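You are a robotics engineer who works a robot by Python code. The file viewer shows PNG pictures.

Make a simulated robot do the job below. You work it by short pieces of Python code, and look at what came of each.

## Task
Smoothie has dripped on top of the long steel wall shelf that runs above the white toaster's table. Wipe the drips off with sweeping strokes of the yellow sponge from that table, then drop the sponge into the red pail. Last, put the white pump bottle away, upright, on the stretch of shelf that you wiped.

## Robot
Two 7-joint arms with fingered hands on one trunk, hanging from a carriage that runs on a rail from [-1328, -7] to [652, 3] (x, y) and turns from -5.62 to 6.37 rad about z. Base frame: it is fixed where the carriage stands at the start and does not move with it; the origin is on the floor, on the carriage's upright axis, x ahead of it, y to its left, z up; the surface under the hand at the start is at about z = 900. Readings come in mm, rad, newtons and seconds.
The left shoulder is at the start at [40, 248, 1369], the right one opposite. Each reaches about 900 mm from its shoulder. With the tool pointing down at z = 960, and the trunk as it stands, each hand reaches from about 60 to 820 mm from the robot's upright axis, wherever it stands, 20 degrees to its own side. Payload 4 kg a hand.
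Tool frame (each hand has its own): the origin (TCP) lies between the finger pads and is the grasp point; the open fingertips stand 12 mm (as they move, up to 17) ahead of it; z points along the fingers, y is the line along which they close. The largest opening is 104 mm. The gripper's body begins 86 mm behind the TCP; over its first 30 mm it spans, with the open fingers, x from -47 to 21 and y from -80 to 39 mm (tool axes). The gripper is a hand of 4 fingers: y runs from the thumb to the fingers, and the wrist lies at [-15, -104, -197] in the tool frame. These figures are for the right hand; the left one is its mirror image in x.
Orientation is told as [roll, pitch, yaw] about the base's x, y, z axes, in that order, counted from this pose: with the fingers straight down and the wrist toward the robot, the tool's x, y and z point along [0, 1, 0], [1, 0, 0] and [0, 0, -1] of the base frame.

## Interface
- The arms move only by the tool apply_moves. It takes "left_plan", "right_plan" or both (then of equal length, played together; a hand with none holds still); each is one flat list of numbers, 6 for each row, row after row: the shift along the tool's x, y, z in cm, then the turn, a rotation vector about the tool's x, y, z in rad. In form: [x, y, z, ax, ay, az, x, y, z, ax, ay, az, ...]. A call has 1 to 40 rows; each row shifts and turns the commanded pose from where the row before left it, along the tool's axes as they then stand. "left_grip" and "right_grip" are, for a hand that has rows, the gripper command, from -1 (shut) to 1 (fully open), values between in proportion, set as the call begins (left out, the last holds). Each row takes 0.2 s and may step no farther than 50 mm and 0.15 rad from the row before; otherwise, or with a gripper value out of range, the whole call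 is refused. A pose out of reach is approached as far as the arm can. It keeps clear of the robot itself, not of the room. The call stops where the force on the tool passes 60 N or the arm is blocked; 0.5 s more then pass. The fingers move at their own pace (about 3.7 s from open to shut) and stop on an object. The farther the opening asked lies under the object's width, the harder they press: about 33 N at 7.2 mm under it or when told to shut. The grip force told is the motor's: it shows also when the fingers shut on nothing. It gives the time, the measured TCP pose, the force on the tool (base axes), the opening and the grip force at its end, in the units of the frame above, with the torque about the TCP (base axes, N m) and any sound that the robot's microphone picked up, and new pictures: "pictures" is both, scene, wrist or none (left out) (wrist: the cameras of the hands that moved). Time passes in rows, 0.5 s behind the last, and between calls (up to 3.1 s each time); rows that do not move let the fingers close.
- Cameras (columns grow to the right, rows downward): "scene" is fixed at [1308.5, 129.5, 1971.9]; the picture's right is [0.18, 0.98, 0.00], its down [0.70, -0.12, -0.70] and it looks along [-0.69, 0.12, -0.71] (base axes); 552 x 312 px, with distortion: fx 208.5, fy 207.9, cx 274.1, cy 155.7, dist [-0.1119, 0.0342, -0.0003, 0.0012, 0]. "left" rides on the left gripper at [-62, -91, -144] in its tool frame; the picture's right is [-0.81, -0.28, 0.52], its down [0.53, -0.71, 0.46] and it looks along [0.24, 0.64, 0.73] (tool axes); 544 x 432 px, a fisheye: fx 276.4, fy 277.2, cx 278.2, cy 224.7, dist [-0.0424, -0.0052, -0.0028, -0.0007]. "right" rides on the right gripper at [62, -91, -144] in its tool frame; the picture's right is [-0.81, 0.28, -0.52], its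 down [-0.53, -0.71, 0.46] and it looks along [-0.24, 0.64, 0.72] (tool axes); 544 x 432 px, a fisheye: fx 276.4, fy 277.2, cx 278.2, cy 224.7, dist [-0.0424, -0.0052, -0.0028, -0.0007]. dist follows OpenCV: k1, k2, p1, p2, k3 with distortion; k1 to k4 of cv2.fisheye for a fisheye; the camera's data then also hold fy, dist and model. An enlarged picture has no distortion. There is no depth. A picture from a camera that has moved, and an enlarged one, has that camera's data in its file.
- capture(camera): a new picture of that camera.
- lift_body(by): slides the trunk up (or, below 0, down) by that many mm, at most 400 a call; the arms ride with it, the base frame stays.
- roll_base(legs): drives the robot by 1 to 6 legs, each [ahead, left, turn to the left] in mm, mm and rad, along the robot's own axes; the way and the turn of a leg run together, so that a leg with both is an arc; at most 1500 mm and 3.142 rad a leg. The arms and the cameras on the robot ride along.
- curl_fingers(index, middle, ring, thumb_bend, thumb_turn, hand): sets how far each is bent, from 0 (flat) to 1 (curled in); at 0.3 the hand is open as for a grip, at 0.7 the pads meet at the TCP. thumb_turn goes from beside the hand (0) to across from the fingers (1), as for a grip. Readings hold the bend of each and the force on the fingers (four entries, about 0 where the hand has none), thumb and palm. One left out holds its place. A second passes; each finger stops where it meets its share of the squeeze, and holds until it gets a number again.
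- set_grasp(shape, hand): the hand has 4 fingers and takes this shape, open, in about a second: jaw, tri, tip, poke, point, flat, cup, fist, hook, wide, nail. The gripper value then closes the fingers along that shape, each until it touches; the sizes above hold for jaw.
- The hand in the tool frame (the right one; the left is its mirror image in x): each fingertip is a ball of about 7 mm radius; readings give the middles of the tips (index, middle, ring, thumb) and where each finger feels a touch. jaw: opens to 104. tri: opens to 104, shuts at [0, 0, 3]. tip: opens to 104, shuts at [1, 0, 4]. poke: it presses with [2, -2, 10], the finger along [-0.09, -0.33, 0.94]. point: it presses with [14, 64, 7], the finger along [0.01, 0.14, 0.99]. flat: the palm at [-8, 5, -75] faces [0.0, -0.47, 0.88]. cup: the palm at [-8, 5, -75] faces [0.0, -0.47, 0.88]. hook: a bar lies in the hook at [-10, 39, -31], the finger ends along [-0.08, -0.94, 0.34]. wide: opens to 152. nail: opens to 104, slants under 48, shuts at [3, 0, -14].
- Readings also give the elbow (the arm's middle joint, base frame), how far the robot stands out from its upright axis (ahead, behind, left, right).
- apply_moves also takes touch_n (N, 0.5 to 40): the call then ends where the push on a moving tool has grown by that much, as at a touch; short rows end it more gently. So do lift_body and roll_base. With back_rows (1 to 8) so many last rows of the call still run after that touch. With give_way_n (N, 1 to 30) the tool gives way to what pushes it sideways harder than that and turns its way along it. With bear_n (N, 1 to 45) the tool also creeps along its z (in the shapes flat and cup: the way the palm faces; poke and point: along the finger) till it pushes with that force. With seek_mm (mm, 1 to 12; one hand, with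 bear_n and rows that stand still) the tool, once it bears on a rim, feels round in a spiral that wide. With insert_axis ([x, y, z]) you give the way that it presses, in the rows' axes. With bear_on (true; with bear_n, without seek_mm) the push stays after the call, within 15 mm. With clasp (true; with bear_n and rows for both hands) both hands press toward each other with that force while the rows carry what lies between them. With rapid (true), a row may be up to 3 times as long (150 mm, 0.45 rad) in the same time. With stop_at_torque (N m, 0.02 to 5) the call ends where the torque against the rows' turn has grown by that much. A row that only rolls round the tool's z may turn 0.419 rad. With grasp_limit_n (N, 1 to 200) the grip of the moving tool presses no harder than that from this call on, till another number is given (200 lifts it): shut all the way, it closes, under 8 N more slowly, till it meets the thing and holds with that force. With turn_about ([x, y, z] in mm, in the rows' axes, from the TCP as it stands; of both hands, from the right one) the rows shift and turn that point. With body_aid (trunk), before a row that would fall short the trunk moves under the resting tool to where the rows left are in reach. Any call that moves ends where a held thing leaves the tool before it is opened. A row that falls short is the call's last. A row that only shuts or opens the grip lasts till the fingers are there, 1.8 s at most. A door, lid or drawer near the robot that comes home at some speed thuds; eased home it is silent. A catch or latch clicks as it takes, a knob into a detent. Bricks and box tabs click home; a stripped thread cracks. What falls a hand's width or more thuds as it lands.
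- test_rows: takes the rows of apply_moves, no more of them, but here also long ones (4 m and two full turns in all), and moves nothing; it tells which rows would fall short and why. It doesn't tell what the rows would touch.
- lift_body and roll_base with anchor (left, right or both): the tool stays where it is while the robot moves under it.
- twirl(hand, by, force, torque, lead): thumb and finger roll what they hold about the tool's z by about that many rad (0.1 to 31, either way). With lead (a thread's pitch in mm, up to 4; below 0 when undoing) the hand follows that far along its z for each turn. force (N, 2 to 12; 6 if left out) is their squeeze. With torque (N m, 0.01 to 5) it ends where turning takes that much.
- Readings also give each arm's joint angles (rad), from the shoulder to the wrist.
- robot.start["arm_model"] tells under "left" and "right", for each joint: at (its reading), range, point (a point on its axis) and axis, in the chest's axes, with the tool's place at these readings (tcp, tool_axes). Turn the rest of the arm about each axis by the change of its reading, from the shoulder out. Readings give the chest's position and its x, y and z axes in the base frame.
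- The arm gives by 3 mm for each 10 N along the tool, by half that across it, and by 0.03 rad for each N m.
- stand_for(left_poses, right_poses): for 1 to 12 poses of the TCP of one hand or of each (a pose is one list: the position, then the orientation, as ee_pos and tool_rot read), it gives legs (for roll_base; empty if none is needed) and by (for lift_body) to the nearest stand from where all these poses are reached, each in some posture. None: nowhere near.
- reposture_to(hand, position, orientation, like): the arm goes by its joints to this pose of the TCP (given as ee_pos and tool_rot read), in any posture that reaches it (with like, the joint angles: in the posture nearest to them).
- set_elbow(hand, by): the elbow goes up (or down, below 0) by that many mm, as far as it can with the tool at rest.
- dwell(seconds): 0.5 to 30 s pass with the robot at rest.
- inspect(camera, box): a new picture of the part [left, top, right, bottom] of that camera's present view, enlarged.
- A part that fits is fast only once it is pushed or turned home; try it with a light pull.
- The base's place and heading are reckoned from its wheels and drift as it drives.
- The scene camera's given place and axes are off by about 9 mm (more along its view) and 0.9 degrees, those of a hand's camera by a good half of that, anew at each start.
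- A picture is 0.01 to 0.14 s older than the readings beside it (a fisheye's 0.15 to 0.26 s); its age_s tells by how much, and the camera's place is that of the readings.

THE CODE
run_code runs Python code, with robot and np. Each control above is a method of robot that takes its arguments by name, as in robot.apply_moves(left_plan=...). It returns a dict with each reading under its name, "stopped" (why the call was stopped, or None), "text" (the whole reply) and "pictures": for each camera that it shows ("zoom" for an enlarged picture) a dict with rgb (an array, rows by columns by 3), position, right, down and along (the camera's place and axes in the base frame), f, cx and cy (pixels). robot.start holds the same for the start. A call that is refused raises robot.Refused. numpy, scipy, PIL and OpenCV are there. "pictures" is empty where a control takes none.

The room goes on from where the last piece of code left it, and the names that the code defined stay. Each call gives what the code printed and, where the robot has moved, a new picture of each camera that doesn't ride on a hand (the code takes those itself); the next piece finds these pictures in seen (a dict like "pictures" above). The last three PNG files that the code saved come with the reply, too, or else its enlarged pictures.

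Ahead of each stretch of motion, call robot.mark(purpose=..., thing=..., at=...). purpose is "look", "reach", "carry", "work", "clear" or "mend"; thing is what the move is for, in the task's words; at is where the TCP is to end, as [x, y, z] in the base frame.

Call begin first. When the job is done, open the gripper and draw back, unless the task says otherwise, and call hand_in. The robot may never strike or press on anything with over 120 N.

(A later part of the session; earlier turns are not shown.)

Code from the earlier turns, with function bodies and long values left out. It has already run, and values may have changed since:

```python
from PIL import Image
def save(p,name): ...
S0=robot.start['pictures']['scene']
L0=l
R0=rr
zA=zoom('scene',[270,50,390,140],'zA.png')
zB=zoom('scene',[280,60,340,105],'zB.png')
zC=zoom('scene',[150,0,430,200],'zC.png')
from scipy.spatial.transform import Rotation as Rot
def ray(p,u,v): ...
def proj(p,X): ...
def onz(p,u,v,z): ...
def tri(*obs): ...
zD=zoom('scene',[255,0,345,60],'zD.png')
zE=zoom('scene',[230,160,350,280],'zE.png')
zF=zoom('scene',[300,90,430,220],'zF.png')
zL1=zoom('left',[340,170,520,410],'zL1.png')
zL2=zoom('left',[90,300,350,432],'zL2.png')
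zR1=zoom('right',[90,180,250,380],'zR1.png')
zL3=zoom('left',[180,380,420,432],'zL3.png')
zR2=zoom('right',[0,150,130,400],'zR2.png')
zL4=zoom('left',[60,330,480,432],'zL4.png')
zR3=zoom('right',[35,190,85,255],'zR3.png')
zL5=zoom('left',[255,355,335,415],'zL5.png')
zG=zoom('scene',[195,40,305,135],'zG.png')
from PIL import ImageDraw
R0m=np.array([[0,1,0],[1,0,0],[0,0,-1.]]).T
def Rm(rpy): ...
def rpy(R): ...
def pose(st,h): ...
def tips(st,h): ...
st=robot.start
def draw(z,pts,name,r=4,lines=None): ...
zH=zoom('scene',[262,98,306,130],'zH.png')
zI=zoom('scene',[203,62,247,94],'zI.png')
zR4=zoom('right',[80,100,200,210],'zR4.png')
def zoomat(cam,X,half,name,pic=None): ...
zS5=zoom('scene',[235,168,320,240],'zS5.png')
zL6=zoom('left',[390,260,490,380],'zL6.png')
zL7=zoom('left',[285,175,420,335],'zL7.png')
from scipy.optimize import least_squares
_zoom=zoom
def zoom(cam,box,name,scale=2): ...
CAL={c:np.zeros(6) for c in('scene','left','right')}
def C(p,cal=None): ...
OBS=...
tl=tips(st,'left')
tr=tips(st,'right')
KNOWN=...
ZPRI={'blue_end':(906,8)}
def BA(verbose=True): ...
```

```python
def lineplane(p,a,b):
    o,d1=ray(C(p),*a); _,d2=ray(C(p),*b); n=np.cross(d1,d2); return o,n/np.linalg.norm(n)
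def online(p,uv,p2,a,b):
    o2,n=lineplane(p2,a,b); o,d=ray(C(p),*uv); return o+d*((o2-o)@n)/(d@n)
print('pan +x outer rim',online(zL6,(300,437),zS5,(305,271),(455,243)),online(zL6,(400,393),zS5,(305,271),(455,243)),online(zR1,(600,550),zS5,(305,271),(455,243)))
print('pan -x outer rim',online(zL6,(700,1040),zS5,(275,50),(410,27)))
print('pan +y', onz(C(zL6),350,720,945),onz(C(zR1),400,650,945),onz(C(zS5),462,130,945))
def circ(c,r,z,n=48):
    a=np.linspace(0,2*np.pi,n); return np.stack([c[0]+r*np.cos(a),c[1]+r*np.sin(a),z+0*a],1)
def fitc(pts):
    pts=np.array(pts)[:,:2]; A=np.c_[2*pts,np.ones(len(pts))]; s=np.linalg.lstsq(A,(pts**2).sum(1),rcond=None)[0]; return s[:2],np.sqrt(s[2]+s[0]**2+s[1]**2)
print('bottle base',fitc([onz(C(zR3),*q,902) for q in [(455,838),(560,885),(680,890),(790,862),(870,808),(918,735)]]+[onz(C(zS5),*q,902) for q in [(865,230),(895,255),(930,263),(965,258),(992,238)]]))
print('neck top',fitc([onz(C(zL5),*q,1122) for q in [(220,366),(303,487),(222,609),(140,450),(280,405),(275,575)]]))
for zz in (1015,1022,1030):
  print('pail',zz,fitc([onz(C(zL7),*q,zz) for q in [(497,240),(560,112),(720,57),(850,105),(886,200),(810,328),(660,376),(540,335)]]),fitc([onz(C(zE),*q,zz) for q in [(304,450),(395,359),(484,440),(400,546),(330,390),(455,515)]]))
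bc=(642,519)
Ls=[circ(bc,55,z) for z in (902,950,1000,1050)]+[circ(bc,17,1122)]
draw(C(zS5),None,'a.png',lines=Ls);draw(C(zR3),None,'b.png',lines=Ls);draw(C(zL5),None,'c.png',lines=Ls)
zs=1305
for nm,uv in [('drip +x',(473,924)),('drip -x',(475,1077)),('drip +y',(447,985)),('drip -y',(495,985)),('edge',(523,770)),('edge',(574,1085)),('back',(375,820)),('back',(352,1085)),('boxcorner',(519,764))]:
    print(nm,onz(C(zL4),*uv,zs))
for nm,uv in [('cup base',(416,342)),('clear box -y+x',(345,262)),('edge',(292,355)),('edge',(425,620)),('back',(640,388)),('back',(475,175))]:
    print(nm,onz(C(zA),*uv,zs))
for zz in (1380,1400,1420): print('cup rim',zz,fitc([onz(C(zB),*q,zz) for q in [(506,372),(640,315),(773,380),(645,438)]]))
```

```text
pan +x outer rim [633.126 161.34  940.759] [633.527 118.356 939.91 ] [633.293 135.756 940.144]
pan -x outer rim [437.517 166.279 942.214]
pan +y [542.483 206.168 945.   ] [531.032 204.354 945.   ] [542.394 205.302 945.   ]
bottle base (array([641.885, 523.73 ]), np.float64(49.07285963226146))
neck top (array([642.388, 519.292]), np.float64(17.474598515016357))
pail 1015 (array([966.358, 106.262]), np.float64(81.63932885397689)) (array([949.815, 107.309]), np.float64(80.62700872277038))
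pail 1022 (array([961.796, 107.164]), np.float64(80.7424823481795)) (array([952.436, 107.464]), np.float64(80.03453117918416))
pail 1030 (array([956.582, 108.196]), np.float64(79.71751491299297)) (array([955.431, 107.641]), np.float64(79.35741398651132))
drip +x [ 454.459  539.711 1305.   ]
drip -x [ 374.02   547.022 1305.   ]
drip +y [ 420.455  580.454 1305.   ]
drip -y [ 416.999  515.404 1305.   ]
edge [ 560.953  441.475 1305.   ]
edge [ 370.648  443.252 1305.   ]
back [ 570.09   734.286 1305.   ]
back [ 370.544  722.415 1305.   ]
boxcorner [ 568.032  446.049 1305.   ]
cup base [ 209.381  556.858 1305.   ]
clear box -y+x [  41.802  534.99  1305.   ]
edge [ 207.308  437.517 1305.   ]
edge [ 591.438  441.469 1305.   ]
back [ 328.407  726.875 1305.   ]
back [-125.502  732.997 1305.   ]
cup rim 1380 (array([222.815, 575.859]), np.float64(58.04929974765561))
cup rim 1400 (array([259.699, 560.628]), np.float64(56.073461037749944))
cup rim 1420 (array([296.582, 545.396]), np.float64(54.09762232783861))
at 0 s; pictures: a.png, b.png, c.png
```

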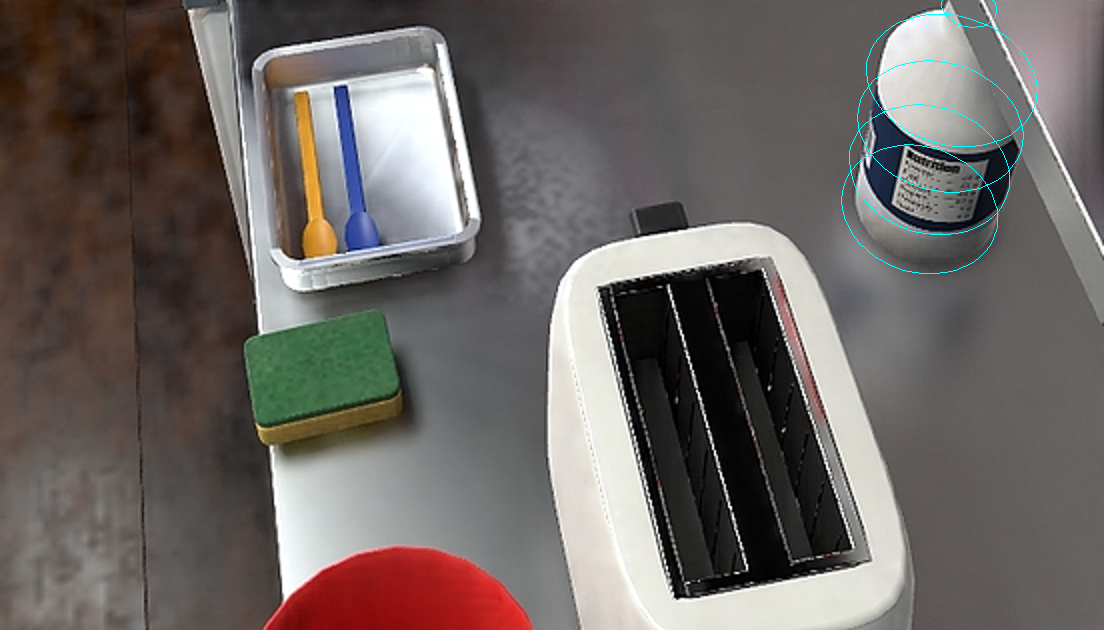

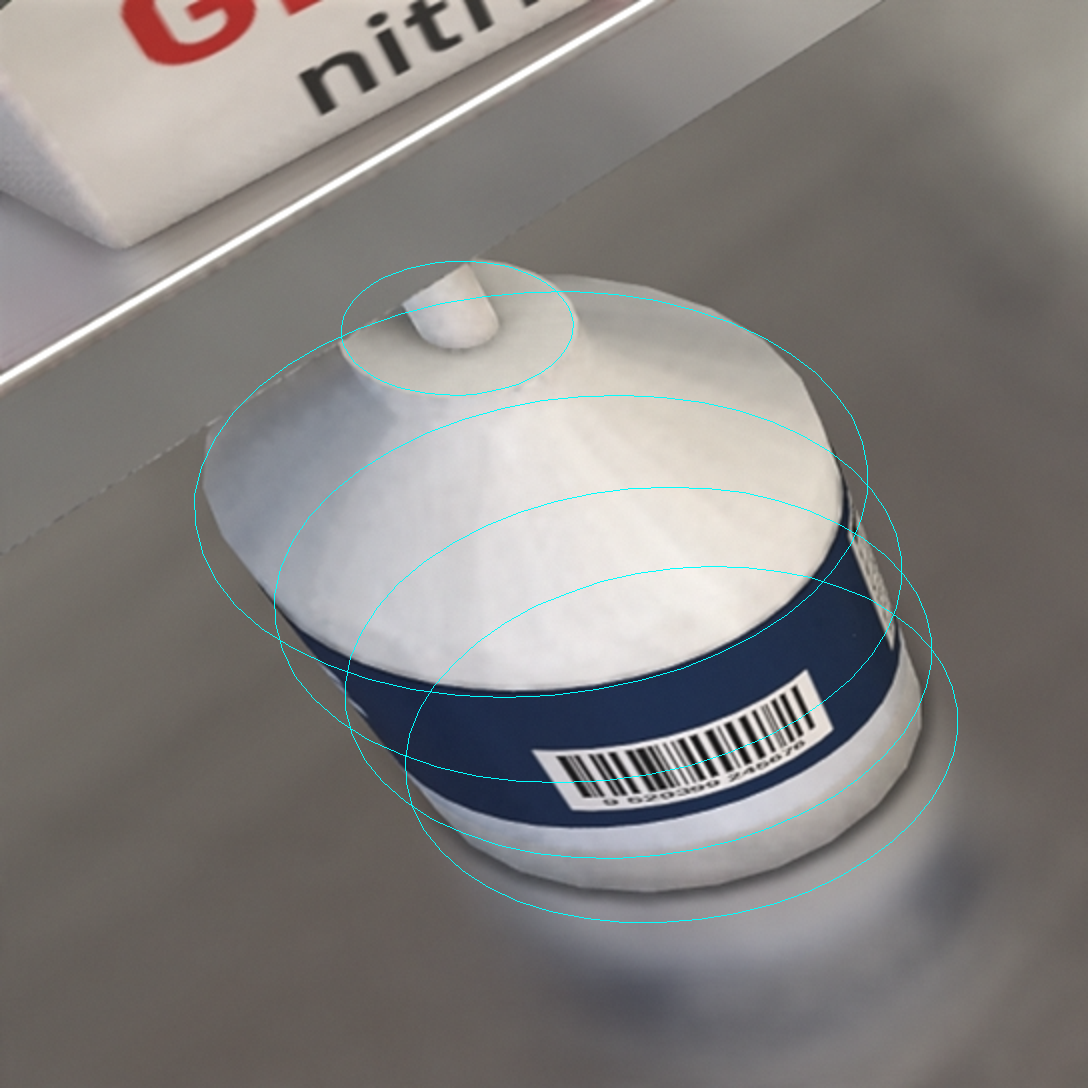

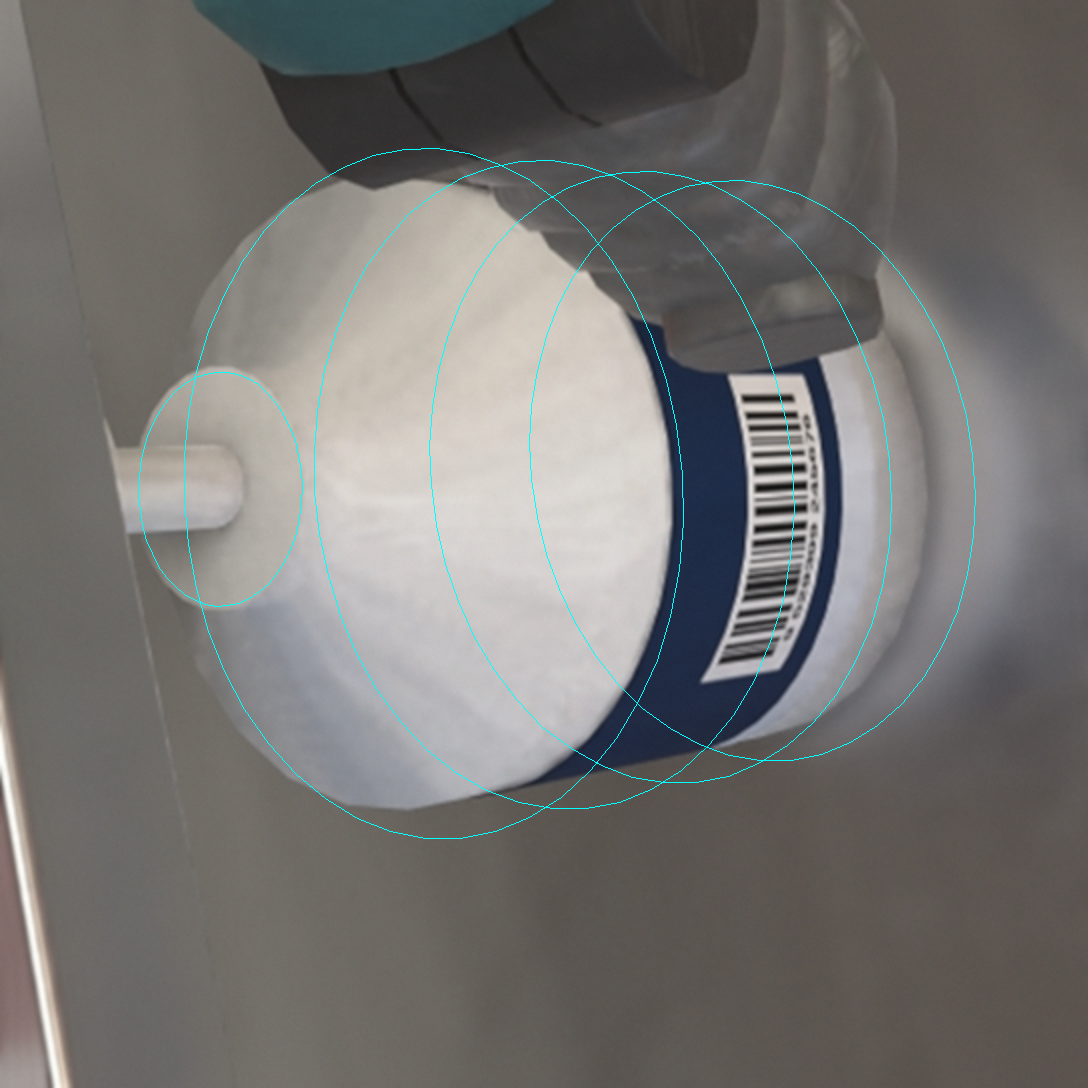

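```python
from scipy.spatial.transform import Slerp
from scipy.ndimage import gaussian_filter1d
AM=robot.start['arm_model']
def fk(h,q):
    m=AM[h]; T=np.eye(4); pts=[]; axs=[]
    for i in range(7):
        a=np.array(m['axis'][i]); p=np.array(m['point'][i])
        pts.append(T[:3,:3]@p+T[:3,3]); axs.append(T[:3,:3]@a)
        R=Rot.from_rotvec(a/np.linalg.norm(a)*(q[i]-m['at'][i])).as_matrix(); G=np.eye(4); G[:3,:3]=R; G[:3,3]=p-R@p; T=T@G
    return T[:3,:3]@np.array(m['tcp'])+T[:3,3], T[:3,:3]@np.array(m['tool_axes']).T, np.array(pts), np.array(axs)
def Rz(a): return Rot.from_euler('z',a).as_matrix()
def ik(h,q,p,R,chest,hd):
    q=np.array(q,float); B=Rz(hd); p=B.T@(np.array(p)-chest); R=B.T@R; rg=np.array(AM[h]['range'])
    for it in range(40):
        t,Rt,pts,axs=fk(h,q); e=np.r_[(p-t)/300,Rot.from_matrix(R@Rt.T).as_rotvec()]
        if np.linalg.norm(e)<1e-3: break
        J=np.r_[np.cross(axs,t-pts).T/300,axs.T]
        q=np.clip(q+J.T@np.linalg.solve(J@J.T+1e-3*np.eye(6),e),rg[:,0],rg[:,1])
    return q,np.linalg.norm(e),pts@B.T+chest
def path(wps,step=40,rstep=0.12,n=None,blend=25,ramp=3):
    """wps: list of (p,R); rounded corners, eased ends; returns list of poses incl. start"""
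    ps=np.array([w[0] for w in wps],float); Rs=Rot.from_matrix([w[1] for w in wps])
    d=[max(np.linalg.norm(ps[i+1]-ps[i]),(Rs[i].inv()*Rs[i+1]).magnitude()*step/rstep,1e-3) for i in range(len(wps)-1)]
    s=np.r_[0,np.cumsum(d)]; N=max(int(s[-1]),20); ss=np.linspace(0,s[-1],N)
    P_=np.stack([np.interp(ss,s,ps[:,k]) for k in range(3)],1); Q=Slerp(s,Rs)(ss).as_quat()
    for i in range(1,N):
        if Q[i]@Q[i-1]<0: Q[i]*=-1
    def sm(A):
        if blend<=0: return A
        E=np.r_[2*A[0]-A[:0:-1],A,2*A[-1]-A[-2::-1]]; return gaussian_filter1d(E,min(blend*N/s[-1],N/5),axis=0)[N-1:2*N-1]
    P_=sm(P_); Q=sm(Q)
    if n is None: n=int(np.ceil(s[-1]/step+ramp-1))
    w=np.array([min(1,(i+1)/ramp,(n-i)/ramp) for i in range(n)]); u=np.r_[0,np.cumsum(w)]/w.sum()*s[-1]
    return [(np.array([np.interp(x,ss,P_[:,k]) for k in range(3)]),Rot.from_quat([np.interp(x,ss,Q[:,k]) for k in range(4)]).as_matrix()) for x in u]
def rows(ps):
    o=[]
    for (p,R),(p2,R2) in zip(ps,ps[1:]): o+=list(R.T@(p2-p)/10)+list(Rot.from_matrix(R.T@R2).as_rotvec())
    return [round(float(x),5) for x in o]
def sim(h,q,ps,chest,hd,every=5):
    for i,(p,R) in enumerate(ps):
        q,e,pts=ik(h,q,p,R,np.array(chest,float),hd)
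        if i%every==0 or i==len(ps)-1 or e>2e-3: print(i,p.round(),'err %.3f'%e,'elbow',pts[3].round(),'wrist',pts[5].round(),q.round(2))
    return q
def side(phi,pitch=0):
    z=np.array([np.cos(phi)*np.cos(pitch),np.sin(phi)*np.cos(pitch),-np.sin(pitch)]); y=np.array([np.sin(phi),-np.cos(phi),0]); return np.stack([np.cross(y,z),y,z],1)
def show(r,hs=('right',)):
    print('stopped:',r['stopped'],'t',r['time_s'],'base',r['robot x, y, heading'],'chest',r['chest position'])
    for h in hs:
        for k in r:
            if k.startswith(h+'_'): print('  ',k,r[k])
    for k in r:
        if not k.startswith(('left_','right_')) and k not in('text','pictures','stopped','time_s','robot x, y, heading','chest position','chest axes','arm_model'): print('  ',k,r[k])
HD=1.047; XC=250; ch=[XC,0,1368]
pr=path([pose(st,'right'),([470,-170,1530],Rm([0,0,-0.4])),([301,-348,1040],Rm([0,0,0.063-HD]))])
pl=path([pose(st,'left'),([470,230,1740],Rm([0,-0.45,-0.25]))],n=len(pr)-1)
print(len(pr))
ql=sim('left',st['left_joint angles'],pl,[0,0,1368],0)
t,Rt,pts,_=fk('left',ql); print('left at stand',(np.vstack([pts[[1,3,5]],t])@Rz(HD).T+ch).round())
q=sim('right',st['right_joint angles'],pr,[0,0,1368],0)
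print('sponge'); q=sim('right',q,path([([702,87,1040],Rm([0,0,.063])),([702,90,926],Rm([0,0,.063]))]),ch,HD)
print('to shelf'); q=sim('right',q,path([([702,90,926],Rm([0,0,.063])),([702,90,1030],Rm([0,0,.063])),([560,300,1300],Rm([0,0,1.0])),([450,380,1380],Rm([0,0,1.45])),([415,480,1330],Rm([0,0,1.57])),([415,625,1330],Rm([0,0,1.57]))]),ch,HD)
print('to pail'); q=sim('right',q,path([([415,480,1330],Rm([0,0,1.57])),([450,370,1380],Rm([0,0,1.45])),([700,250,1280],Rm([0,0,.9])),([955,107,1150],Rm([0,0,.3])),([955,107,1050],Rm([0,0,.3]))]),ch,HD)
print('to bottle'); q=sim('right',q,path([([955,107,1050],Rm([0,0,.3])),([900,130,1180],Rm([0,0,.3])),([600,330,1170],side(1.3)),([590,390,1020],side(1.3)),([642,521,1000],side(1.3))]),ch,HD)
print('place'); q=sim('right',q,path([([642,521,1000],side(1.3)),([560,350,1040],side(1.3)),([480,350,1430],side(1.6)),([430,545,1430],side(1.7))]),ch,HD)
print(robot.test_rows(left_plan=rows(pl),right_plan=rows(pr))['text'])
for zz in (1600,1650,1700): print('clear box top',zz,onz(C(zD),585,403,zz),onz(C(zD),770,385,zz),'basket',onz(C(zD),375,297,zz),onz(C(zD),695,272,zz))
```

```text
51 -2.62  1.67 -0.89]
1 [ 702.   87. 1027.] err 0.169 elbow [ 793. -197. 1362.] wrist [ 627.   75. 1210.] [ 1.91  1.45 -2.57  2.51 -2.64  1.64 -0.84]
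2 [ 702.   88. 1002.] err 0.072 elbow [ 800. -173. 1363.] wrist [ 610.   71. 1193.] [ 1.82  1.37 -2.57  2.51 -2.68  1.6  -0.75]
5 [702.  90. 926.] err 0.000 elbow [ 810. -106. 1346.] wrist [ 599.   69. 1123.] [ 1.6   1.15 -2.56  2.37 -2.76  1.49 -0.53]
to shelf
0 [702.  90. 926.] err 0.000 elbow [ 810. -106. 1346.] wrist [ 599.   69. 1123.] [ 1.6   1.15 -2.56  2.37 -2.76  1.49 -0.53]
3 [ 701.   91. 1003.] err 0.069 elbow [ 801. -169. 1364.] wrist [ 609.   73. 1194.] [ 1.82  1.36 -2.56  2.51 -2.67  1.6  -0.75]
4 [ 695.  100. 1038.] err 0.189 elbow [ 797. -185. 1367.] wrist [ 625.   86. 1220.] [ 1.91  1.41 -2.52  2.51 -2.6   1.65 -0.86]
5 [ 682.  119. 1068.] err 0.260 elbow [ 799. -176. 1377.] wrist [ 628.  104. 1249.] [ 1.98  1.38 -2.46  2.51 -2.51  1.67 -0.93]
6 [ 667.  141. 1096.] err 0.292 elbow [ 803. -158. 1393.] wrist [ 623.  124. 1282.] [ 2.04  1.32 -2.39  2.51 -2.4   1.67 -0.99]
7 [ 652.  163. 1124.] err 0.288 elbow [ 804. -138. 1412.] wrist [ 611.  142. 1318.] [ 2.09  1.25 -2.3   2.51 -2.27  1.65 -1.04]
8 [ 638.  185. 1153.] err 0.252 elbow [ 803. -117. 1433.] wrist [ 594.  156. 1353.] [ 2.14  1.17 -2.21  2.51 -2.15  1.62 -1.1 ]
9 [ 623.  207. 1181.] err 0.188 elbow [ 799.  -98. 1455.] wrist [ 573.  164. 1385.] [ 2.19  1.09 -2.13  2.51 -2.04  1.58 -1.17]
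10 [ 608.  229. 1209.] err 0.102 elbow [ 793.  -82. 1474.] wrist [ 551.  167. 1413.] [ 2.23  1.02 -2.05  2.51 -1.93  1.54 -1.26]
15 [ 511.  335. 1335.] err 0.000 elbow [ 748.   -4. 1540.] wrist [ 487.  233. 1533.] [ 2.29  0.7  -1.75  2.2  -1.59  1.34 -1.77]
20 [ 420.  472. 1337.] err 0.000 elbow [ 679.  114. 1532.] wrist [ 433.  367. 1534.] [ 2.12  0.3  -1.71  1.72 -1.57  1.14 -2.15]
25 [ 415.  625. 1330.] err 0.000 elbow [ 575.  202. 1482.] wrist [ 430.  521. 1527.] [ 1.95 -0.12 -1.7   0.92 -1.5   1.11 -2.57]
to pail
0 [ 415.  480. 1330.] err 0.000 elbow [ 672.  119. 1535.] wrist [ 430.  375. 1527.] [ 2.13  0.27 -1.74  1.69 -1.56  1.1  -2.16]
5 [ 474.  360. 1370.] err 0.000 elbow [ 730.   15. 1556.] wrist [ 471.  254. 1567.] [ 2.31  0.61 -1.71  2.07 -1.49  1.26 -1.97]
10 [ 635.  281. 1306.] err 0.000 elbow [ 790. -110. 1481.] wrist [ 595.  183. 1503.] [ 2.33  1.09 -1.91  2.33 -1.7   1.36 -1.89]
15 [ 791.  199. 1234.] err 0.000 elbow [ 783. -222. 1378.] wrist [ 720.  121. 1431.] [ 2.28  1.55 -2.08  2.34 -2.01  1.44 -1.99]
20 [ 940.  115. 1153.] err 0.000 elbow [ 752. -272. 1329.] wrist [ 846.   67. 1351.] [ 2.19  1.78 -2.17  2.09 -2.24  1.33 -2.04]
24 [ 955.  107. 1050.] err 0.000 elbow [ 758. -265. 1334.] wrist [ 860.   62. 1247.] [ 2.09  1.73 -2.37  1.98 -2.4   1.08 -1.85]
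to bottle
0 [ 955.  107. 1050.] err 0.000 elbow [ 758. -265. 1334.] wrist [ 860.   62. 1247.] [ 2.09  1.73 -2.37  1.98 -2.4   1.08 -1.85]
5 [ 890.  137. 1176.] err 0.000 elbow [ 756. -267. 1333.] wrist [ 794.   82. 1371.] [ 2.22  1.76 -2.16  2.23 -2.24  1.43 -1.85]
10 [ 782.  209. 1176.] err 0.098 elbow [ 752. -271. 1324.] wrist [ 689.   76. 1312.] [ 2.19  1.78 -2.37  2.51 -2.71  1.27 -1.01]
11 [ 760.  223. 1175.] err 0.181 elbow [ 763. -257. 1335.] wrist [ 677.   82. 1291.] [ 2.18  1.7  -2.45  2.51 -2.86  1.29 -0.77]
12 [ 739.  238. 1175.] err 0.306 elbow [ 780. -227. 1357.] wrist [ 657.   92. 1270.] [ 2.15  1.57 -2.54  2.51 -2.86  1.36 -0.47]
13 [ 717.  252. 1174.] err 0.373 elbow [ 800. -170. 1392.] wrist [ 629.  109. 1260.] [ 2.12  1.35 -2.57  2.51 -2.86  1.49 -0.14]
14 [ 695.  267. 1173.] err 0.260 elbow [ 802.  -74. 1444.] wrist [ 585.  136. 1261.] [ 2.12  1.01 -2.57  2.51 -2.86  1.65  0.24]
15 [ 673.  281. 1172.] err 0.161 elbow [ 768.   27. 1479.] wrist [ 532.  145. 1245.] [ 2.1   0.67 -2.57  2.51 -2.86  1.8   0.61]
16 [ 652.  296. 1172.] err 0.092 elbow [ 739.   88. 1470.] wrist [ 497.  135. 1217.] [ 2.01  0.47 -2.57  2.51 -2.86  1.95  0.82]
17 [ 630.  310. 1171.] err 0.090 elbow [ 707.  133. 1455.] wrist [ 477.  145. 1188.] [ 1.93  0.3  -2.57  2.42 -2.81  2.01  1.  ]
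18 [ 610.  325. 1166.] err 0.134 elbow [ 631.  184. 1468.] wrist [ 441.  165. 1171.] [ 1.96  0.02 -2.57  2.33 -2.55  2.01  1.3 ]
19 [ 599.  339. 1145.] err 0.156 elbow [ 606.  203. 1445.] wrist [ 423.  182. 1144.] [ 1.89 -0.08 -2.57  2.22 -2.49  2.01  1.38]
20 [ 596.  354. 1110.] err 0.166 elbow [ 616.  207. 1403.] wrist [ 420.  200. 1109.] [ 1.76 -0.06 -2.57  2.09 -2.58  2.01  1.32]
21 [ 594.  369. 1073.] err 0.137 elbow [ 629.  203. 1356.] wrist [ 425.  214. 1069.] [ 1.61 -0.01 -2.57  1.95 -2.71  2.01  1.23]
22 [ 593.  386. 1039.] err 0.074 elbow [ 635.  195. 1316.] wrist [ 433.  227. 1028.] [ 1.49  0.01 -2.57  1.81 -2.83  2.01  1.15]
23 [ 599.  412. 1019.] err 0.010 elbow [ 632.  193. 1298.] wrist [ 444.  252. 1005.] [ 1.43  0.01 -2.57  1.67 -2.86  1.98  1.1 ]
24 [ 613.  448. 1011.] err 0.010 elbow [ 625.  195. 1294.] wrist [457. 287. 998.] [ 1.42 -0.01 -2.57  1.54 -2.86  1.87  1.07]
25 [ 627.  484. 1006.] err 0.009 elbow [ 618.  197. 1288.] wrist [472. 323. 992.] [ 1.4  -0.04 -2.57  1.39 -2.86  1.76  1.03]
26 [ 637.  509. 1002.] err 0.008 elbow [ 611.  198. 1281.] wrist [482. 348. 988.] [ 1.38 -0.06 -2.57  1.28 -2.86  1.68  1.01]
27 [ 642.  521. 1000.] err 0.008 elbow [ 607.  199. 1276.] wrist [487. 360. 986.] [ 1.36 -0.07 -2.57  1.22 -2.86  1.64  1.  ]
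place
0 [ 642.  521. 1000.] err 0.008 elbow [ 607.  199. 1276.] wrist [487. 360. 986.] [ 1.36 -0.07 -2.57  1.22 -2.86  1.64  1.  ]
1 [ 636.  509. 1003.] err 0.006 elbow [ 610.  199. 1281.] wrist [482. 348. 989.] [ 1.38 -0.06 -2.57  1.28 -2.86  1.69  1.01]
2 [ 625.  486. 1008.] err 0.003 elbow [ 617.  198. 1289.] wrist [471. 324. 994.] [ 1.41 -0.04 -2.57  1.39 -2.86  1.76  1.03]
5 [ 575.  382. 1033.] err 0.108 elbow [ 616.  204. 1312.] wrist [ 412.  225. 1026.] [ 1.48 -0.05 -2.57  1.79 -2.77  2.01  1.18]
6 [ 561.  357. 1051.] err 0.212 elbow [ 586.  219. 1340.] wrist [ 380.  203. 1054.] [ 1.57 -0.16 -2.57  1.91 -2.59  2.01  1.33]
7 [ 551.  350. 1084.] err 0.206 elbow [ 557.  228. 1384.] wrist [ 370.  189. 1088.] [ 1.71 -0.25 -2.57  2.02 -2.44  2.01  1.42]
8 [ 543.  350. 1122.] err 0.128 elbow [ 542.  226. 1428.] wrist [ 378.  180. 1118.] [ 1.85 -0.29 -2.57  2.13 -2.37  2.01  1.45]
9 [ 535.  350. 1161.] err 0.018 elbow [ 536.  217. 1468.] wrist [ 394.  174. 1147.] [ 1.99 -0.29 -2.57  2.22 -2.33  2.01  1.44]
10 [ 527.  350. 1200.] err 0.000 elbow [ 540.  201. 1505.] wrist [ 395.  170. 1185.] [ 2.11 -0.25 -2.5   2.31 -2.32  1.99  1.4 ]
14 [ 495.  350. 1355.] err 0.012 elbow [ 572.   83. 1631.] wrist [ 385.  158. 1341.] [ 2.56  0.04 -2.19  2.51 -2.27  1.8   1.06]
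15 [ 487.  351. 1393.] err 0.026 elbow [ 584.   45. 1648.] wrist [ 382.  158. 1381.] [ 2.66  0.14 -2.13  2.51 -2.24  1.72  0.94]
20 [ 440.  507. 1430.] err 0.000 elbow [ 558.   98. 1625.] wrist [ 358.  299. 1415.] [ 2.53 -0.01 -2.15  2.02 -2.36  1.43  0.71]
22 [ 430.  545. 1430.] err 0.001 elbow [ 548.  118. 1611.] wrist [ 352.  336. 1415.] [ 2.48 -0.07 -2.16  1.88 -2.38  1.37  0.68]
right hand would fall short: row 16, 17, 18, 19, 20, 21, 22, 23 (row 16: joint 4 at its end (1 is at the shoulder); short by 10.0 mm and 0.017 rad; the last pose is in reach with the trunk moved by 100.0 mm; with body_aid the robot looks for a place from which the rows are in reach)
left fingertips at the last pose, as now bent (base frame): [[520.0, 211.0, 1762.0], [526.0, 227.0, 1762.0], [529.0, 244.0, 1766.0], [419.0, 243.0, 1712.0]]
right fingertips at the last pose, as now bent (base frame): [[338.0, -393.0, 1037.0], [325.0, -403.0, 1036.0], [311.0, -413.0, 1040.0], [268.0, -299.0, 1038.0]]
clear box top 1600 [  12.208  542.958 1600.   ] [   5.171  667.243 1600.   ] basket [-268.557  468.034 1600.   ] [-274.787  711.924 1600.   ]
clear box top 1650 [ 188.25   486.564 1650.   ] [ 182.17   593.943 1650.   ] basket [ -54.326  421.831 1650.   ] [ -59.708  632.547 1650.   ]
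clear box top 1700 [ 364.291  430.17  1700.   ] [ 359.169  520.644 1700.   ] basket [ 159.906  375.628 1700.   ] [ 155.371  553.17  1700.   ]
at 0 s; pictures: scene
```

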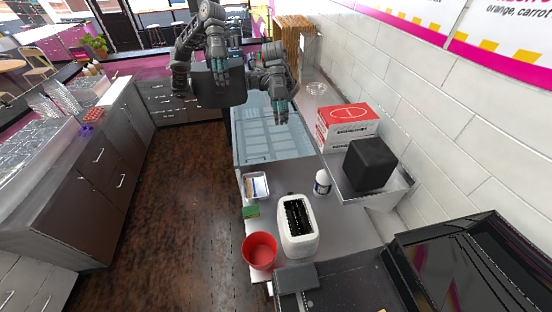

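```python
def torobot(w,xc,hd,dz=0):
    B=Rz(hd); return (B.T@(np.array(w[0],float)-[xc,0,dz]),B.T@w[1])
seq=[([702,87,1040],Rm([0,0,.063])),([702,90,926],Rm([0,0,.063])),([702,90,1020],Rm([0,0,.063])),([580,300,1300],Rm([0,0,.9])),([470,380,1380],Rm([0,0,1.4])),([415,480,1330],Rm([0,0,1.57])),([415,625,1330],Rm([0,0,1.57])),([415,480,1330],Rm([0,0,1.57])),
([470,370,1380],Rm([0,0,1.4])),([700,250,1280],Rm([0,0,.9])),([955,107,1150],Rm([0,0,.3])),([955,107,1050],Rm([0,0,.3])),([900,130,1180],Rm([0,0,.3])),([600,330,1150],side(1.4,.6)),([590,390,1030],side(1.57,.3)),([642,521,1010],side(1.57,.3)),([580,360,1040],side(1.57,.3))]
for xc,hd,dz in [(80,62,0),(30,62,0),(100,52,0),(50,55,0)]:
    ps=[pose(st,'right'),(np.array([500,-230,1480.]),Rm([0,0,-0.45]))]+[torobot(w,xc,np.radians(hd),dz) for w in seq]
    print(xc,hd,dz,sum(np.linalg.norm(a[0]-b[0]) for a,b in zip(ps,ps[1:])))
    try: print(robot.test_rows(right_plan=rows(ps))['text'])
    except Exception as e: print(e)
for tgt in [([470,230,1740],Rm([0,-0.45,-0.25])),([470,150,1740],Rm([0,-0.35,-0.35])),([450,100,1720],Rm([0,-0.3,-0.45]))]:
    pl=path([pose(st,'left'),tgt],n=20)
    ql=sim('left',st['left_joint angles'],pl,[0,0,1368],0,every=100)
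    t,Rt,pts,_=fk('left',ql); print('left at stand',(np.vstack([pts[[1,3,5]],t])@Rz(1.0).T+[80,0,1368]).round())
    print(robot.test_rows(left_plan=rows(pl))['text'])
```

```text
80 62 0 3817.394009993544
right hand would fall short: row 16, 17, 18 (row 16: joint 3, 5 at its end (1 is at the shoulder); short by 137.0 mm and 0.349 rad; another posture of the arm reaches the last pose; with body_aid the robot looks for a place from which the rows are in reach)
right fingertips at the last pose, as now bent (base frame): [[584.0, -322.0, 1045.0], [581.0, -324.0, 1029.0], [574.0, -328.0, 1014.0], [527.0, -219.0, 1040.0]]
30 62 0 3836.5330554395905
right hand would fall short: row 15, 16, 17, 18 (row 15: joint 3, 5 at its end (1 is at the shoulder); short by 31.0 mm and 0.087 rad; another posture of the arm reaches the last pose; with body_aid the robot looks for a place from which the rows are in reach)
right fingertips at the last pose, as now bent (base frame): [[608.0, -366.0, 1045.0], [605.0, -368.0, 1029.0], [597.0, -373.0, 1014.0], [551.0, -264.0, 1040.0]]
100 52 0 3763.9089975643215
right hand would fall short: row 8, 16, 17, 18 (row 8: joint 7 at its end (1 is at the shoulder); short by 7.0 mm and 0.0 rad; another posture of the arm reaches the last pose; with body_aid the robot looks for a place from which the rows are in reach)
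right fingertips at the last pose, as now bent (base frame): [[619.0, -199.0, 1045.0], [616.0, -203.0, 1029.0], [609.0, -208.0, 1014.0], [545.0, -109.0, 1040.0]]
50 55 0 3791.5591355050196
right hand would fall short: row 8, 16, 17, 18 (row 8: joint 7 at its end (1 is at the shoulder); short by 19.0 mm and 0.0 rad; another posture of the arm reaches the last pose; with body_aid the robot looks for a place from which the rows are in reach)
right fingertips at the last pose, as now bent (base frame): [[637.0, -273.0, 1045.0], [634.0, -276.0, 1029.0], [626.0, -281.0, 1014.0], [567.0, -178.0, 1040.0]]
0 [ 642.  248. 1508.] err 0.000 elbow [ 335.  368. 1435.] wrist [ 537.  264. 1706.] [ 1.72  0.44 -0.69  1.15  0.86 -1.9   0.38]
20 [ 470.  230. 1740.] err 0.000 elbow [ 290.  379. 1531.] wrist [ 299.  289. 1872.] [ 2.06  0.46 -0.48  1.34  0.99 -1.99  0.34]
left at stand [[-107.  168. 1368.]
 [ -82.  449. 1531.]
 [  -1.  408. 1872.]
 [ 140.  520. 1740.]]
every row is in reach
left fingertips at the last pose, as now bent (base frame): [[520.0, 211.0, 1762.0], [526.0, 227.0, 1762.0], [529.0, 244.0, 1766.0], [419.0, 243.0, 1712.0]]
0 [ 642.  248. 1508.] err 0.000 elbow [ 335.  368. 1435.] wrist [ 537.  264. 1706.] [ 1.72  0.44 -0.69  1.15  0.86 -1.9   0.38]
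20 [ 470.  150. 1740.] err 0.000 elbow [ 295.  328. 1554.] wrist [ 319.  221. 1889.] [ 2.12  0.3  -0.53  1.2   1.03 -2.    0.37]
left at stand [[-107.  168. 1368.]
 [ -37.  426. 1554.]
 [  67.  388. 1889.]
 [ 208.  477. 1740.]]
every row is in reach
left fingertips at the last pose, as now bent (base frame): [[520.0, 125.0, 1757.0], [527.0, 141.0, 1756.0], [532.0, 157.0, 1760.0], [418.0, 169.0, 1718.0]]
0 [ 641.  248. 1508.] err 0.000 elbow [ 335.  368. 1435.] wrist [ 537.  264. 1706.] [ 1.72  0.44 -0.69  1.15  0.86 -1.9   0.38]
20 [ 450.  100. 1720.] err 0.000 elbow [ 302.  314. 1550.] wrist [ 314.  182. 1878.] [ 2.1   0.25 -0.56  1.26  1.14 -2.    0.44]
left at stand [[-107.  168. 1368.]
 [ -21.  424. 1550.]
 [  96.  363. 1878.]
 [ 239.  433. 1720.]]
left hand would fall short: row 18, 19, 20 (row 18: the arm would meet the other arm; short by 14.0 mm and 0.017 rad; the last pose is in reach with the trunk moved by 50.0 mm; with body_aid the robot looks for a place from which the rows are in reach)
left fingertips at the last pose, as now bent (base frame): [[498.0, 70.0, 1734.0], [506.0, 85.0, 1733.0], [514.0, 100.0, 1737.0], [400.0, 124.0, 1700.0]]
at 0 s; pictures: scene
```

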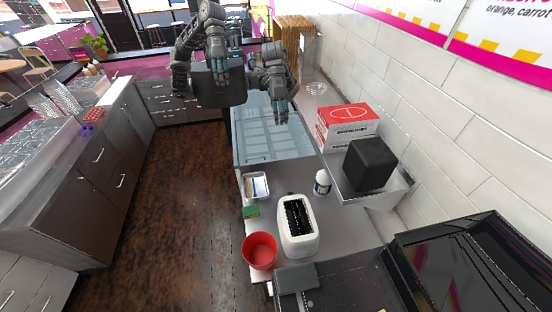

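```python
def allik(h,p,R,chest,hd,n=60,seed=0):
    rg=np.array(AM[h]['range']); rs=np.random.RandomState(seed); out=[]
    for i in range(n):
        q,e,pts=ik(h,rs.uniform(rg[:,0],rg[:,1])*0.8,p,R,np.array(chest,float),hd)
        if e<2e-3 and all(np.abs(q-o[0]).max()>0.35 for o in out): out.append((q,pts))
    out.sort(key=lambda o:(o[0][5]>0,o[0][2]))
    for q,pts in out: print('   ',q.round(2),'elbow',pts[3].round(),'wrist',pts[5].round())
    return out
for dz in (0,-150):
  for ph,pi_ in ((1.57,0),(1.57,.4)):
    print('right',dz,ph,pi_); allik('right',[642,521,1005],side(ph,pi_),[80,0,1368+dz],1.08)
print('place'); allik('right',[435,545,1410],side(1.57,.2),[80,0,1368],1.08)
o,d=ray(C(zG),380,460); print('trunk bottom',[ (o+d*(x-o[0])/d[0]).round() for x in (60,100,140)])
print('freezer corner',tri((C(zL1),925,689),(C(zR2),607,606)),tri((C(zL1),213,815),(C(zR2),62,440)))
print('handle',tri((C(zL1),838,772),(C(zR2),524,623),(C(zF),78,334)))
```

```text
right 0 1.57 0
    [ 1.31  0.46 -2.37  1.18 -0.42 -1.19 -2.1 ] elbow [ 562.  110. 1270.] wrist [537. 324. 990.]
    [ 1.    0.61 -1.78  1.18 -0.76 -1.04 -2.36] elbow [ 571.   50. 1210.] wrist [537. 324. 990.]
    [ 0.59  0.55 -1.04  1.18 -1.13 -0.77 -2.6 ] elbow [ 530.    2. 1135.] wrist [537. 324. 990.]
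    [ 0.34  0.31 -0.47  1.18 -1.51 -0.48 -2.73] elbow [ 457.   -7. 1083.] wrist [537. 324. 990.]
    [ 0.27 -0.01  0.02  1.18 -2.28 -0.19 -2.43] elbow [ 371.   21. 1063.] wrist [537. 324. 990.]
    [ 0.28 -0.1   0.15  1.18 -2.86 -0.14 -1.98] elbow [ 349.   35. 1065.] wrist [537. 324. 990.]
    [ 0.29 -0.17  0.25  1.18  2.86 -0.14 -1.52] elbow [ 334.   47. 1069.] wrist [537. 324. 990.]
    [ 0.31 -0.22  0.33  1.18  2.46 -0.17 -1.2 ] elbow [ 322.   57. 1073.] wrist [537. 324. 990.]
    [ 0.39 -0.38  0.61  1.18  1.82 -0.31 -0.82] elbow [ 292.   92. 1093.] wrist [537. 324. 990.]
    [ 1.36 -0.39  2.5   1.18  0.64 -1.1  -1.23] elbow [ 362.  229. 1281.] wrist [537. 324. 990.]
    [ 1.04  0.6  -1.85  1.18  2.42  1.06  0.81] elbow [ 572.   56. 1217.] wrist [537. 324. 990.]
    [ 0.32  0.25 -0.37  1.18  1.54  0.42  0.41] elbow [ 439.   -4. 1075.] wrist [537. 324. 990.]
    [ 0.27 -0.05  0.08  1.18  0.62  0.16  0.89] elbow [ 360.   28. 1064.] wrist [537. 324. 990.]
    [ 0.28 -0.11  0.17  1.18  0.16  0.14  1.26] elbow [ 345.   38. 1066.] wrist [537. 324. 990.]
    [ 0.3  -0.2   0.3   1.18 -0.54  0.15  1.83] elbow [ 326.   53. 1071.] wrist [537. 324. 990.]
right 0 1.57 0.4
    [ 1.6   0.45 -2.57  1.4  -0.02 -0.98 -2.44] elbow [ 570.  124. 1350.] wrist [ 537.  334. 1068.]
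    [ 1.17  0.71 -1.82  1.4  -0.26 -0.92 -2.94] elbow [ 598.   41. 1256.] wrist [ 537.  334. 1068.]
    [ 0.78  0.7  -1.23  1.4  -0.39 -0.83  3.  ] elbow [ 574.    2. 1184.] wrist [ 537.  334. 1068.]
    [ 0.46  0.51 -0.68  1.4  -0.49 -0.7   2.62] elbow [ 514.  -15. 1116.] wrist [ 537.  334. 1068.]
    [ 0.28  0.09 -0.11  1.4  -0.48 -0.5   1.95] elbow [ 396.   10. 1065.] wrist [ 537.  333. 1068.]
    [ 0.28 -0.15  0.17  1.4  -0.33 -0.41  1.47] elbow [ 335.   45. 1068.] wrist [ 537.  334. 1068.]
    [ 0.34 -0.34  0.4   1.4  -0.13 -0.36  1.01] elbow [ 294.   78. 1085.] wrist [ 537.  334. 1068.]
    [ 0.87  0.72 -1.38  1.4   2.78  0.86 -0.05] elbow [ 583.   11. 1203.] wrist [ 537.  334. 1068.]
    [ 0.39  0.43 -0.54  1.4   2.64  0.66 -0.66] elbow [ 490.  -15. 1099.] wrist [ 537.  333. 1068.]
    [ 0.28  0.14 -0.17  1.4   2.65  0.52 -1.1 ] elbow [ 411.    4. 1068.] wrist [ 537.  333. 1068.]
    [ 0.3  -0.21  0.23  1.4   2.86  0.39 -1.8 ] elbow [ 323.   54. 1072.] wrist [ 537.  334. 1068.]
right -150 1.57 0
    [ 1.21  0.84 -1.7   1.6  -0.51 -1.04 -2.69] elbow [ 618.   10. 1129.] wrist [537. 324. 990.]
    [ 0.92  0.83 -1.31  1.6  -0.6  -0.94 -2.88] elbow [ 603.  -12. 1077.] wrist [537. 324. 990.]
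    [ 0.47  0.6  -0.64  1.6  -0.72 -0.7   3.  ] elbow [535. -29. 981.] wrist [537. 324. 990.]
    [ 0.28  0.14 -0.12  1.6  -0.62 -0.41  2.32] elbow [411.   3. 917.] wrist [537. 324. 990.]
    [ 0.3  -0.23  0.22  1.6  -0.02 -0.28  1.3 ] elbow [315.  58. 924.] wrist [537. 324. 990.]
    [ 0.33 -0.34  0.33  1.6   0.22 -0.29  0.94] elbow [291.  78. 935.] wrist [537. 324. 990.]
    [ 1.2   0.84 -1.68  1.61  2.62  1.03  0.44] elbow [ 618.    9. 1127.] wrist [537. 324. 990.]
    [ 0.28 -0.11  0.11  1.61  2.86  0.3  -1.44] elbow [344.  38. 916.] wrist [537. 324. 990.]
    [ 0.34 -0.37  0.36  1.6  -2.86  0.3  -2.29] elbow [285.  83. 938.] wrist [537. 324. 990.]
right -150 1.57 0.4
    [ 1.97  0.59 -2.56  1.7   0.17 -0.94 -2.68] elbow [ 591.   75. 1302.] wrist [ 537.  334. 1068.]
    [ 1.7   0.8  -2.15  1.7   0.1  -0.98 -3.  ] elbow [ 622.   33. 1233.] wrist [ 537.  334. 1068.]
    [ 1.35  0.88 -1.68  1.7   0.03 -1.    3.  ] elbow [ 627.    6. 1164.] wrist [ 537.  334. 1068.]
    [ 0.58  0.62 -0.62  1.7  -0.14 -0.96  2.32] elbow [ 552.  -13. 1002.] wrist [ 537.  334. 1068.]
    [ 0.38  0.12 -0.1   1.7  -0.24 -0.87  1.7 ] elbow [419.  31. 929.] wrist [ 537.  333. 1068.]
    [ 0.42 -0.34  0.28  1.7  -0.26 -0.76  1.13] elbow [302. 100. 948.] wrist [ 537.  334. 1068.]
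place
    [ 2.48  0.26 -2.37  1.93  0.75 -1.18 -2.7 ] elbow [ 473.   76. 1607.] wrist [ 330.  349. 1434.]
    [ 2.14  0.49 -1.99  1.93  0.55 -1.4  -3.  ] elbow [ 552.   87. 1519.] wrist [ 330.  349. 1434.]
    [ 1.77  0.56 -1.6   1.93  0.34 -1.54  3.  ] elbow [ 582.  101. 1425.] wrist [ 330.  349. 1434.]
    [ 0.75 -0.09 -0.48  1.93 -0.51 -1.44  1.92] elbow [ 392.  149. 1150.] wrist [ 330.  349. 1434.]
    [ 2.44  0.3  -2.32  1.93 -2.41  1.21  0.4 ] elbow [ 486.   77. 1597.] wrist [ 330.  349. 1435.]
    [ 0.95  0.2  -0.72  1.93  2.86  1.56 -0.91] elbow [ 488.  139. 1199.] wrist [ 330.  349. 1435.]
    [ 0.61 -0.4  -0.3   1.93  2.44  1.26 -1.48] elbow [ 290.  153. 1144.] wrist [ 331.  349. 1434.]
trunk bottom [array([  60.,  -18., 1205.]), array([ 100.,  -13., 1229.]), array([ 140.,   -8., 1254.])]
freezer corner (array([297.7,   4.9, 880.2]), [0.2, 0.2]) (array([307. , 619.5, 917.7]), [13.8, 13.8])
handle (array([288.3, 142. , 923.4]), [42.8, 48.7, 90.2])
at 0 s; pictures: none, as the robot has not moved
```

```python
XC=80; HD=np.radians(62)
pre=torobot(([702,88,1040],Rm([0,0,.063])),XC,HD)
pr=path([pose(st,'right'),([530,-260,1470],Rm([0,0,-0.45])),pre],step=44,blend=90)
pl=path([pose(st,'left'),([610,230,1640],Rm([0,-.18,-.1])),([531,115,1775],Rm([0,-0.35,-0.4]))],n=len(pr)-1,blend=60)
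print(len(pr))
ql=sim('left',st['left_joint angles'],pl,[0,0,1368],0,every=100)
t,Rt,pts,_=fk('left',ql); print('left at stand',(np.vstack([pts[[1,3,5]],t])@Rz(HD).T+[80,0,1368]).round())
T=robot.test_rows(left_plan=rows(pl),right_plan=rows(pr)); print(T['text'])
if T['text'].startswith('every row'):
    robot.mark(purpose='reach',thing='yellow sponge',at=[702,90,926])
    r=robot.apply_moves(left_plan=rows(pl),right_plan=rows(pr),right_grip=0.64,pictures='wrist'); show(r,('left','right'))
    save(r['pictures']['left'],'l.png'); save(r['pictures']['right'],'r.png')
```

```text
24
0 [ 641.  248. 1508.] err 0.000 elbow [ 335.  368. 1435.] wrist [ 537.  264. 1706.] [ 1.72  0.44 -0.69  1.15  0.86 -1.9   0.38]
23 [ 531.  115. 1775.] err 0.000 elbow [ 268.  269. 1600.] wrist [ 384.  193. 1924.] [ 2.28  0.12 -0.58  0.7   0.95 -1.8   0.14]
left at stand [[-120.  152. 1368.]
 [ -32.  363. 1600.]
 [  90.  430. 1924.]
 [ 228.  523. 1775.]]
every row is in reach
left fingertips at the last pose, as now bent (base frame): [[580.0, 88.0, 1791.0], [587.0, 103.0, 1791.0], [594.0, 119.0, 1795.0], [480.0, 136.0, 1752.0]]
right fingertips at the last pose, as now bent (base frame): [[405.0, -554.0, 1038.0], [391.0, -564.0, 1037.0], [377.0, -573.0, 1041.0], [339.0, -458.0, 1039.0]]
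stopped: None t 5.1 base [-0.2, -0.4, 0.0] chest [-0.1, 0.5, 1367.6]
   left_ee_pos [531.2, 114.7, 1774.9]
   left_tool_rot [0.002, -0.351, -0.398]
   left_contact_force [0.4, 0.5, 0.3]
   left_wrist_torque [0.0, 0.0, 0.01]
   left_gripper_width 103.6
   left_grip_force 0.1
   left_shape jaw
   left_bend [0.3, 0.3, 0.3, 0.3, 0.97]
   left_finger forces [0.1, 0.0, 0.1, 0.0, 0.1, 0.0]
   left_fingertips [[-6.0, 58.1, 2.5], [10.7, 59.1, 3.8], [27.9, 59.6, -0.1], [0.5, -59.4, 1.5]]
   left_joint angles [2.325, 0.173, -0.768, 0.705, 1.147, -1.745, 0.18]
   left_elbow [258.9, 282.9, 1606.6]
   right_ee_pos [369.2, -509.2, 1040.0]
   right_tool_rot [0.002, 0.005, -1.017]
   right_contact_force [0.4, 0.3, 0.3]
   right_wrist_torque [0.01, -0.02, 0.03]
   right_gripper_width 84.1
   right_grip_force 0.1
   right_shape jaw
   right_bend [0.37, 0.37, 0.37, 0.38, 0.98]
   right_finger forces [0.0, 0.0, 0.0, 0.0, 0.0, 0.0]
   right_fingertips [[6.3, 49.6, 3.8], [-11.2, 50.2, 4.5], [-27.4, 50.3, 0.5], [0.7, -51.0, 2.8]]
   right_joint angles [1.717, 1.796, -2.121, 2.267, -2.531, 1.325, -1.419]
   right_elbow [-5.5, -569.3, 1344.9]
   left joints allow a turn about the tool's z of [0.349, -0.873]
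   right joints allow a turn about the tool's z of [5.061, -1.047]
   trunk travel left (down, up) [-491.0, 272.0]
   stands out [604.0, 94.0, 362.0, 642.0]
at 5 s; pictures: scene, l.png, r.png
```

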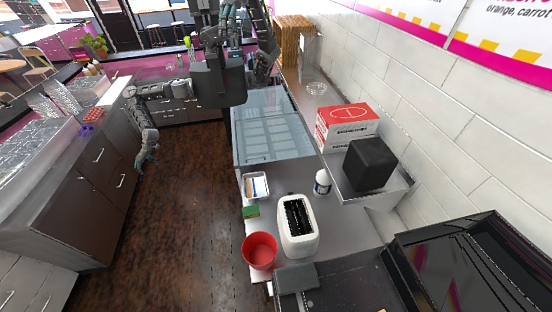

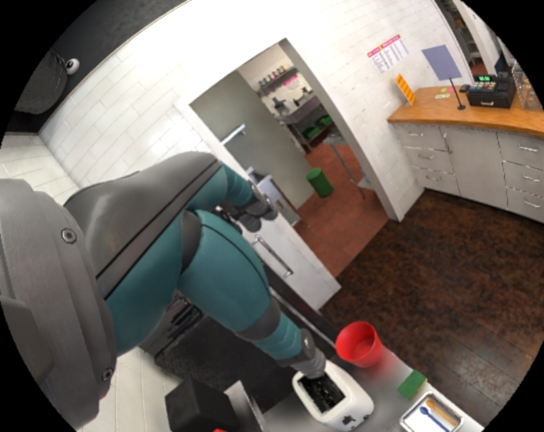

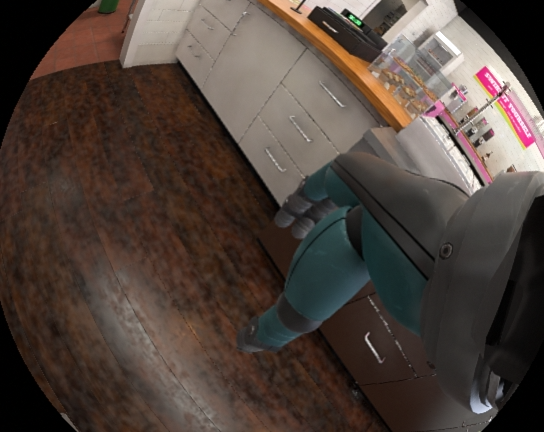

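```python
zL8=zoom('left',[290,330,460,432],'zL8.png')
robot.mark(purpose='reach',thing='yellow sponge',at=[702,90,926])
r=robot.roll_base(legs=[[88,0,float(HD)]]); show(r,('left','right'))
def cap(cam,name=None):
    p=robot.capture(camera=cam)['pictures'][cam]; p['cam']=cam
    if name:
        im=Image.fromarray(p['rgb']); im.resize((im.width*2,im.height*2),Image.BICUBIC).save(name)
    return p
L1=cap('left','l.png'); R1=cap('right','r.png')
```

```text
stopped: None t 8.6 base [72.2, 1.1, 1.069] chest [73.8, 1.1, 1368.6]
   left_ee_pos [227.4, 521.3, 1775.2]
   left_tool_rot [0.003, -0.349, 0.674]
   left_contact_force [-0.4, -0.2, -0.7]
   left_wrist_torque [0.0, 0.0, 0.01]
   left_gripper_width 103.6
   left_grip_force 0.0
   left_shape jaw
   left_bend [0.3, 0.3, 0.3, 0.3, 0.97]
   left_finger forces [0.0, 0.1, 0.0, 0.0, 0.0, 0.0]
   left_fingertips [[-6.0, 58.1, 2.5], [10.7, 59.1, 3.8], [27.9, 59.6, -0.1], [0.5, -59.4, 1.5]]
   left_joint angles [2.327, 0.173, -0.768, 0.705, 1.145, -1.745, 0.18]
   left_elbow [-51.0, 363.8, 1606.1]
   right_ee_pos [696.4, 79.5, 1040.4]
   right_tool_rot [0.001, 0.004, 0.052]
   right_contact_force [0.3, 0.3, -0.3]
   right_wrist_torque [0.0, 0.0, -0.01]
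   right_gripper_width 84.1
   right_grip_force 0.0
   right_shape jaw
   right_bend [0.37, 0.37, 0.37, 0.38, 0.98]
   right_finger forces [0.1, 0.0, 0.0, 0.0, 0.0, 0.1]
   right_fingertips [[6.3, 49.6, 3.8], [-11.2, 50.2, 4.5], [-27.4, 50.3, 0.5], [0.7, -51.0, 2.8]]
   right_joint angles [1.719, 1.792, -2.122, 2.265, -2.531, 1.325, -1.417]
   right_elbow [573.0, -276.4, 1345.9]
   trunk travel left (down, up) [-490.0, 273.0]
   stands out [603.0, 94.0, 362.0, 642.0]
at 9 s; pictures: scene, zL8.png, l.png, r.png
```

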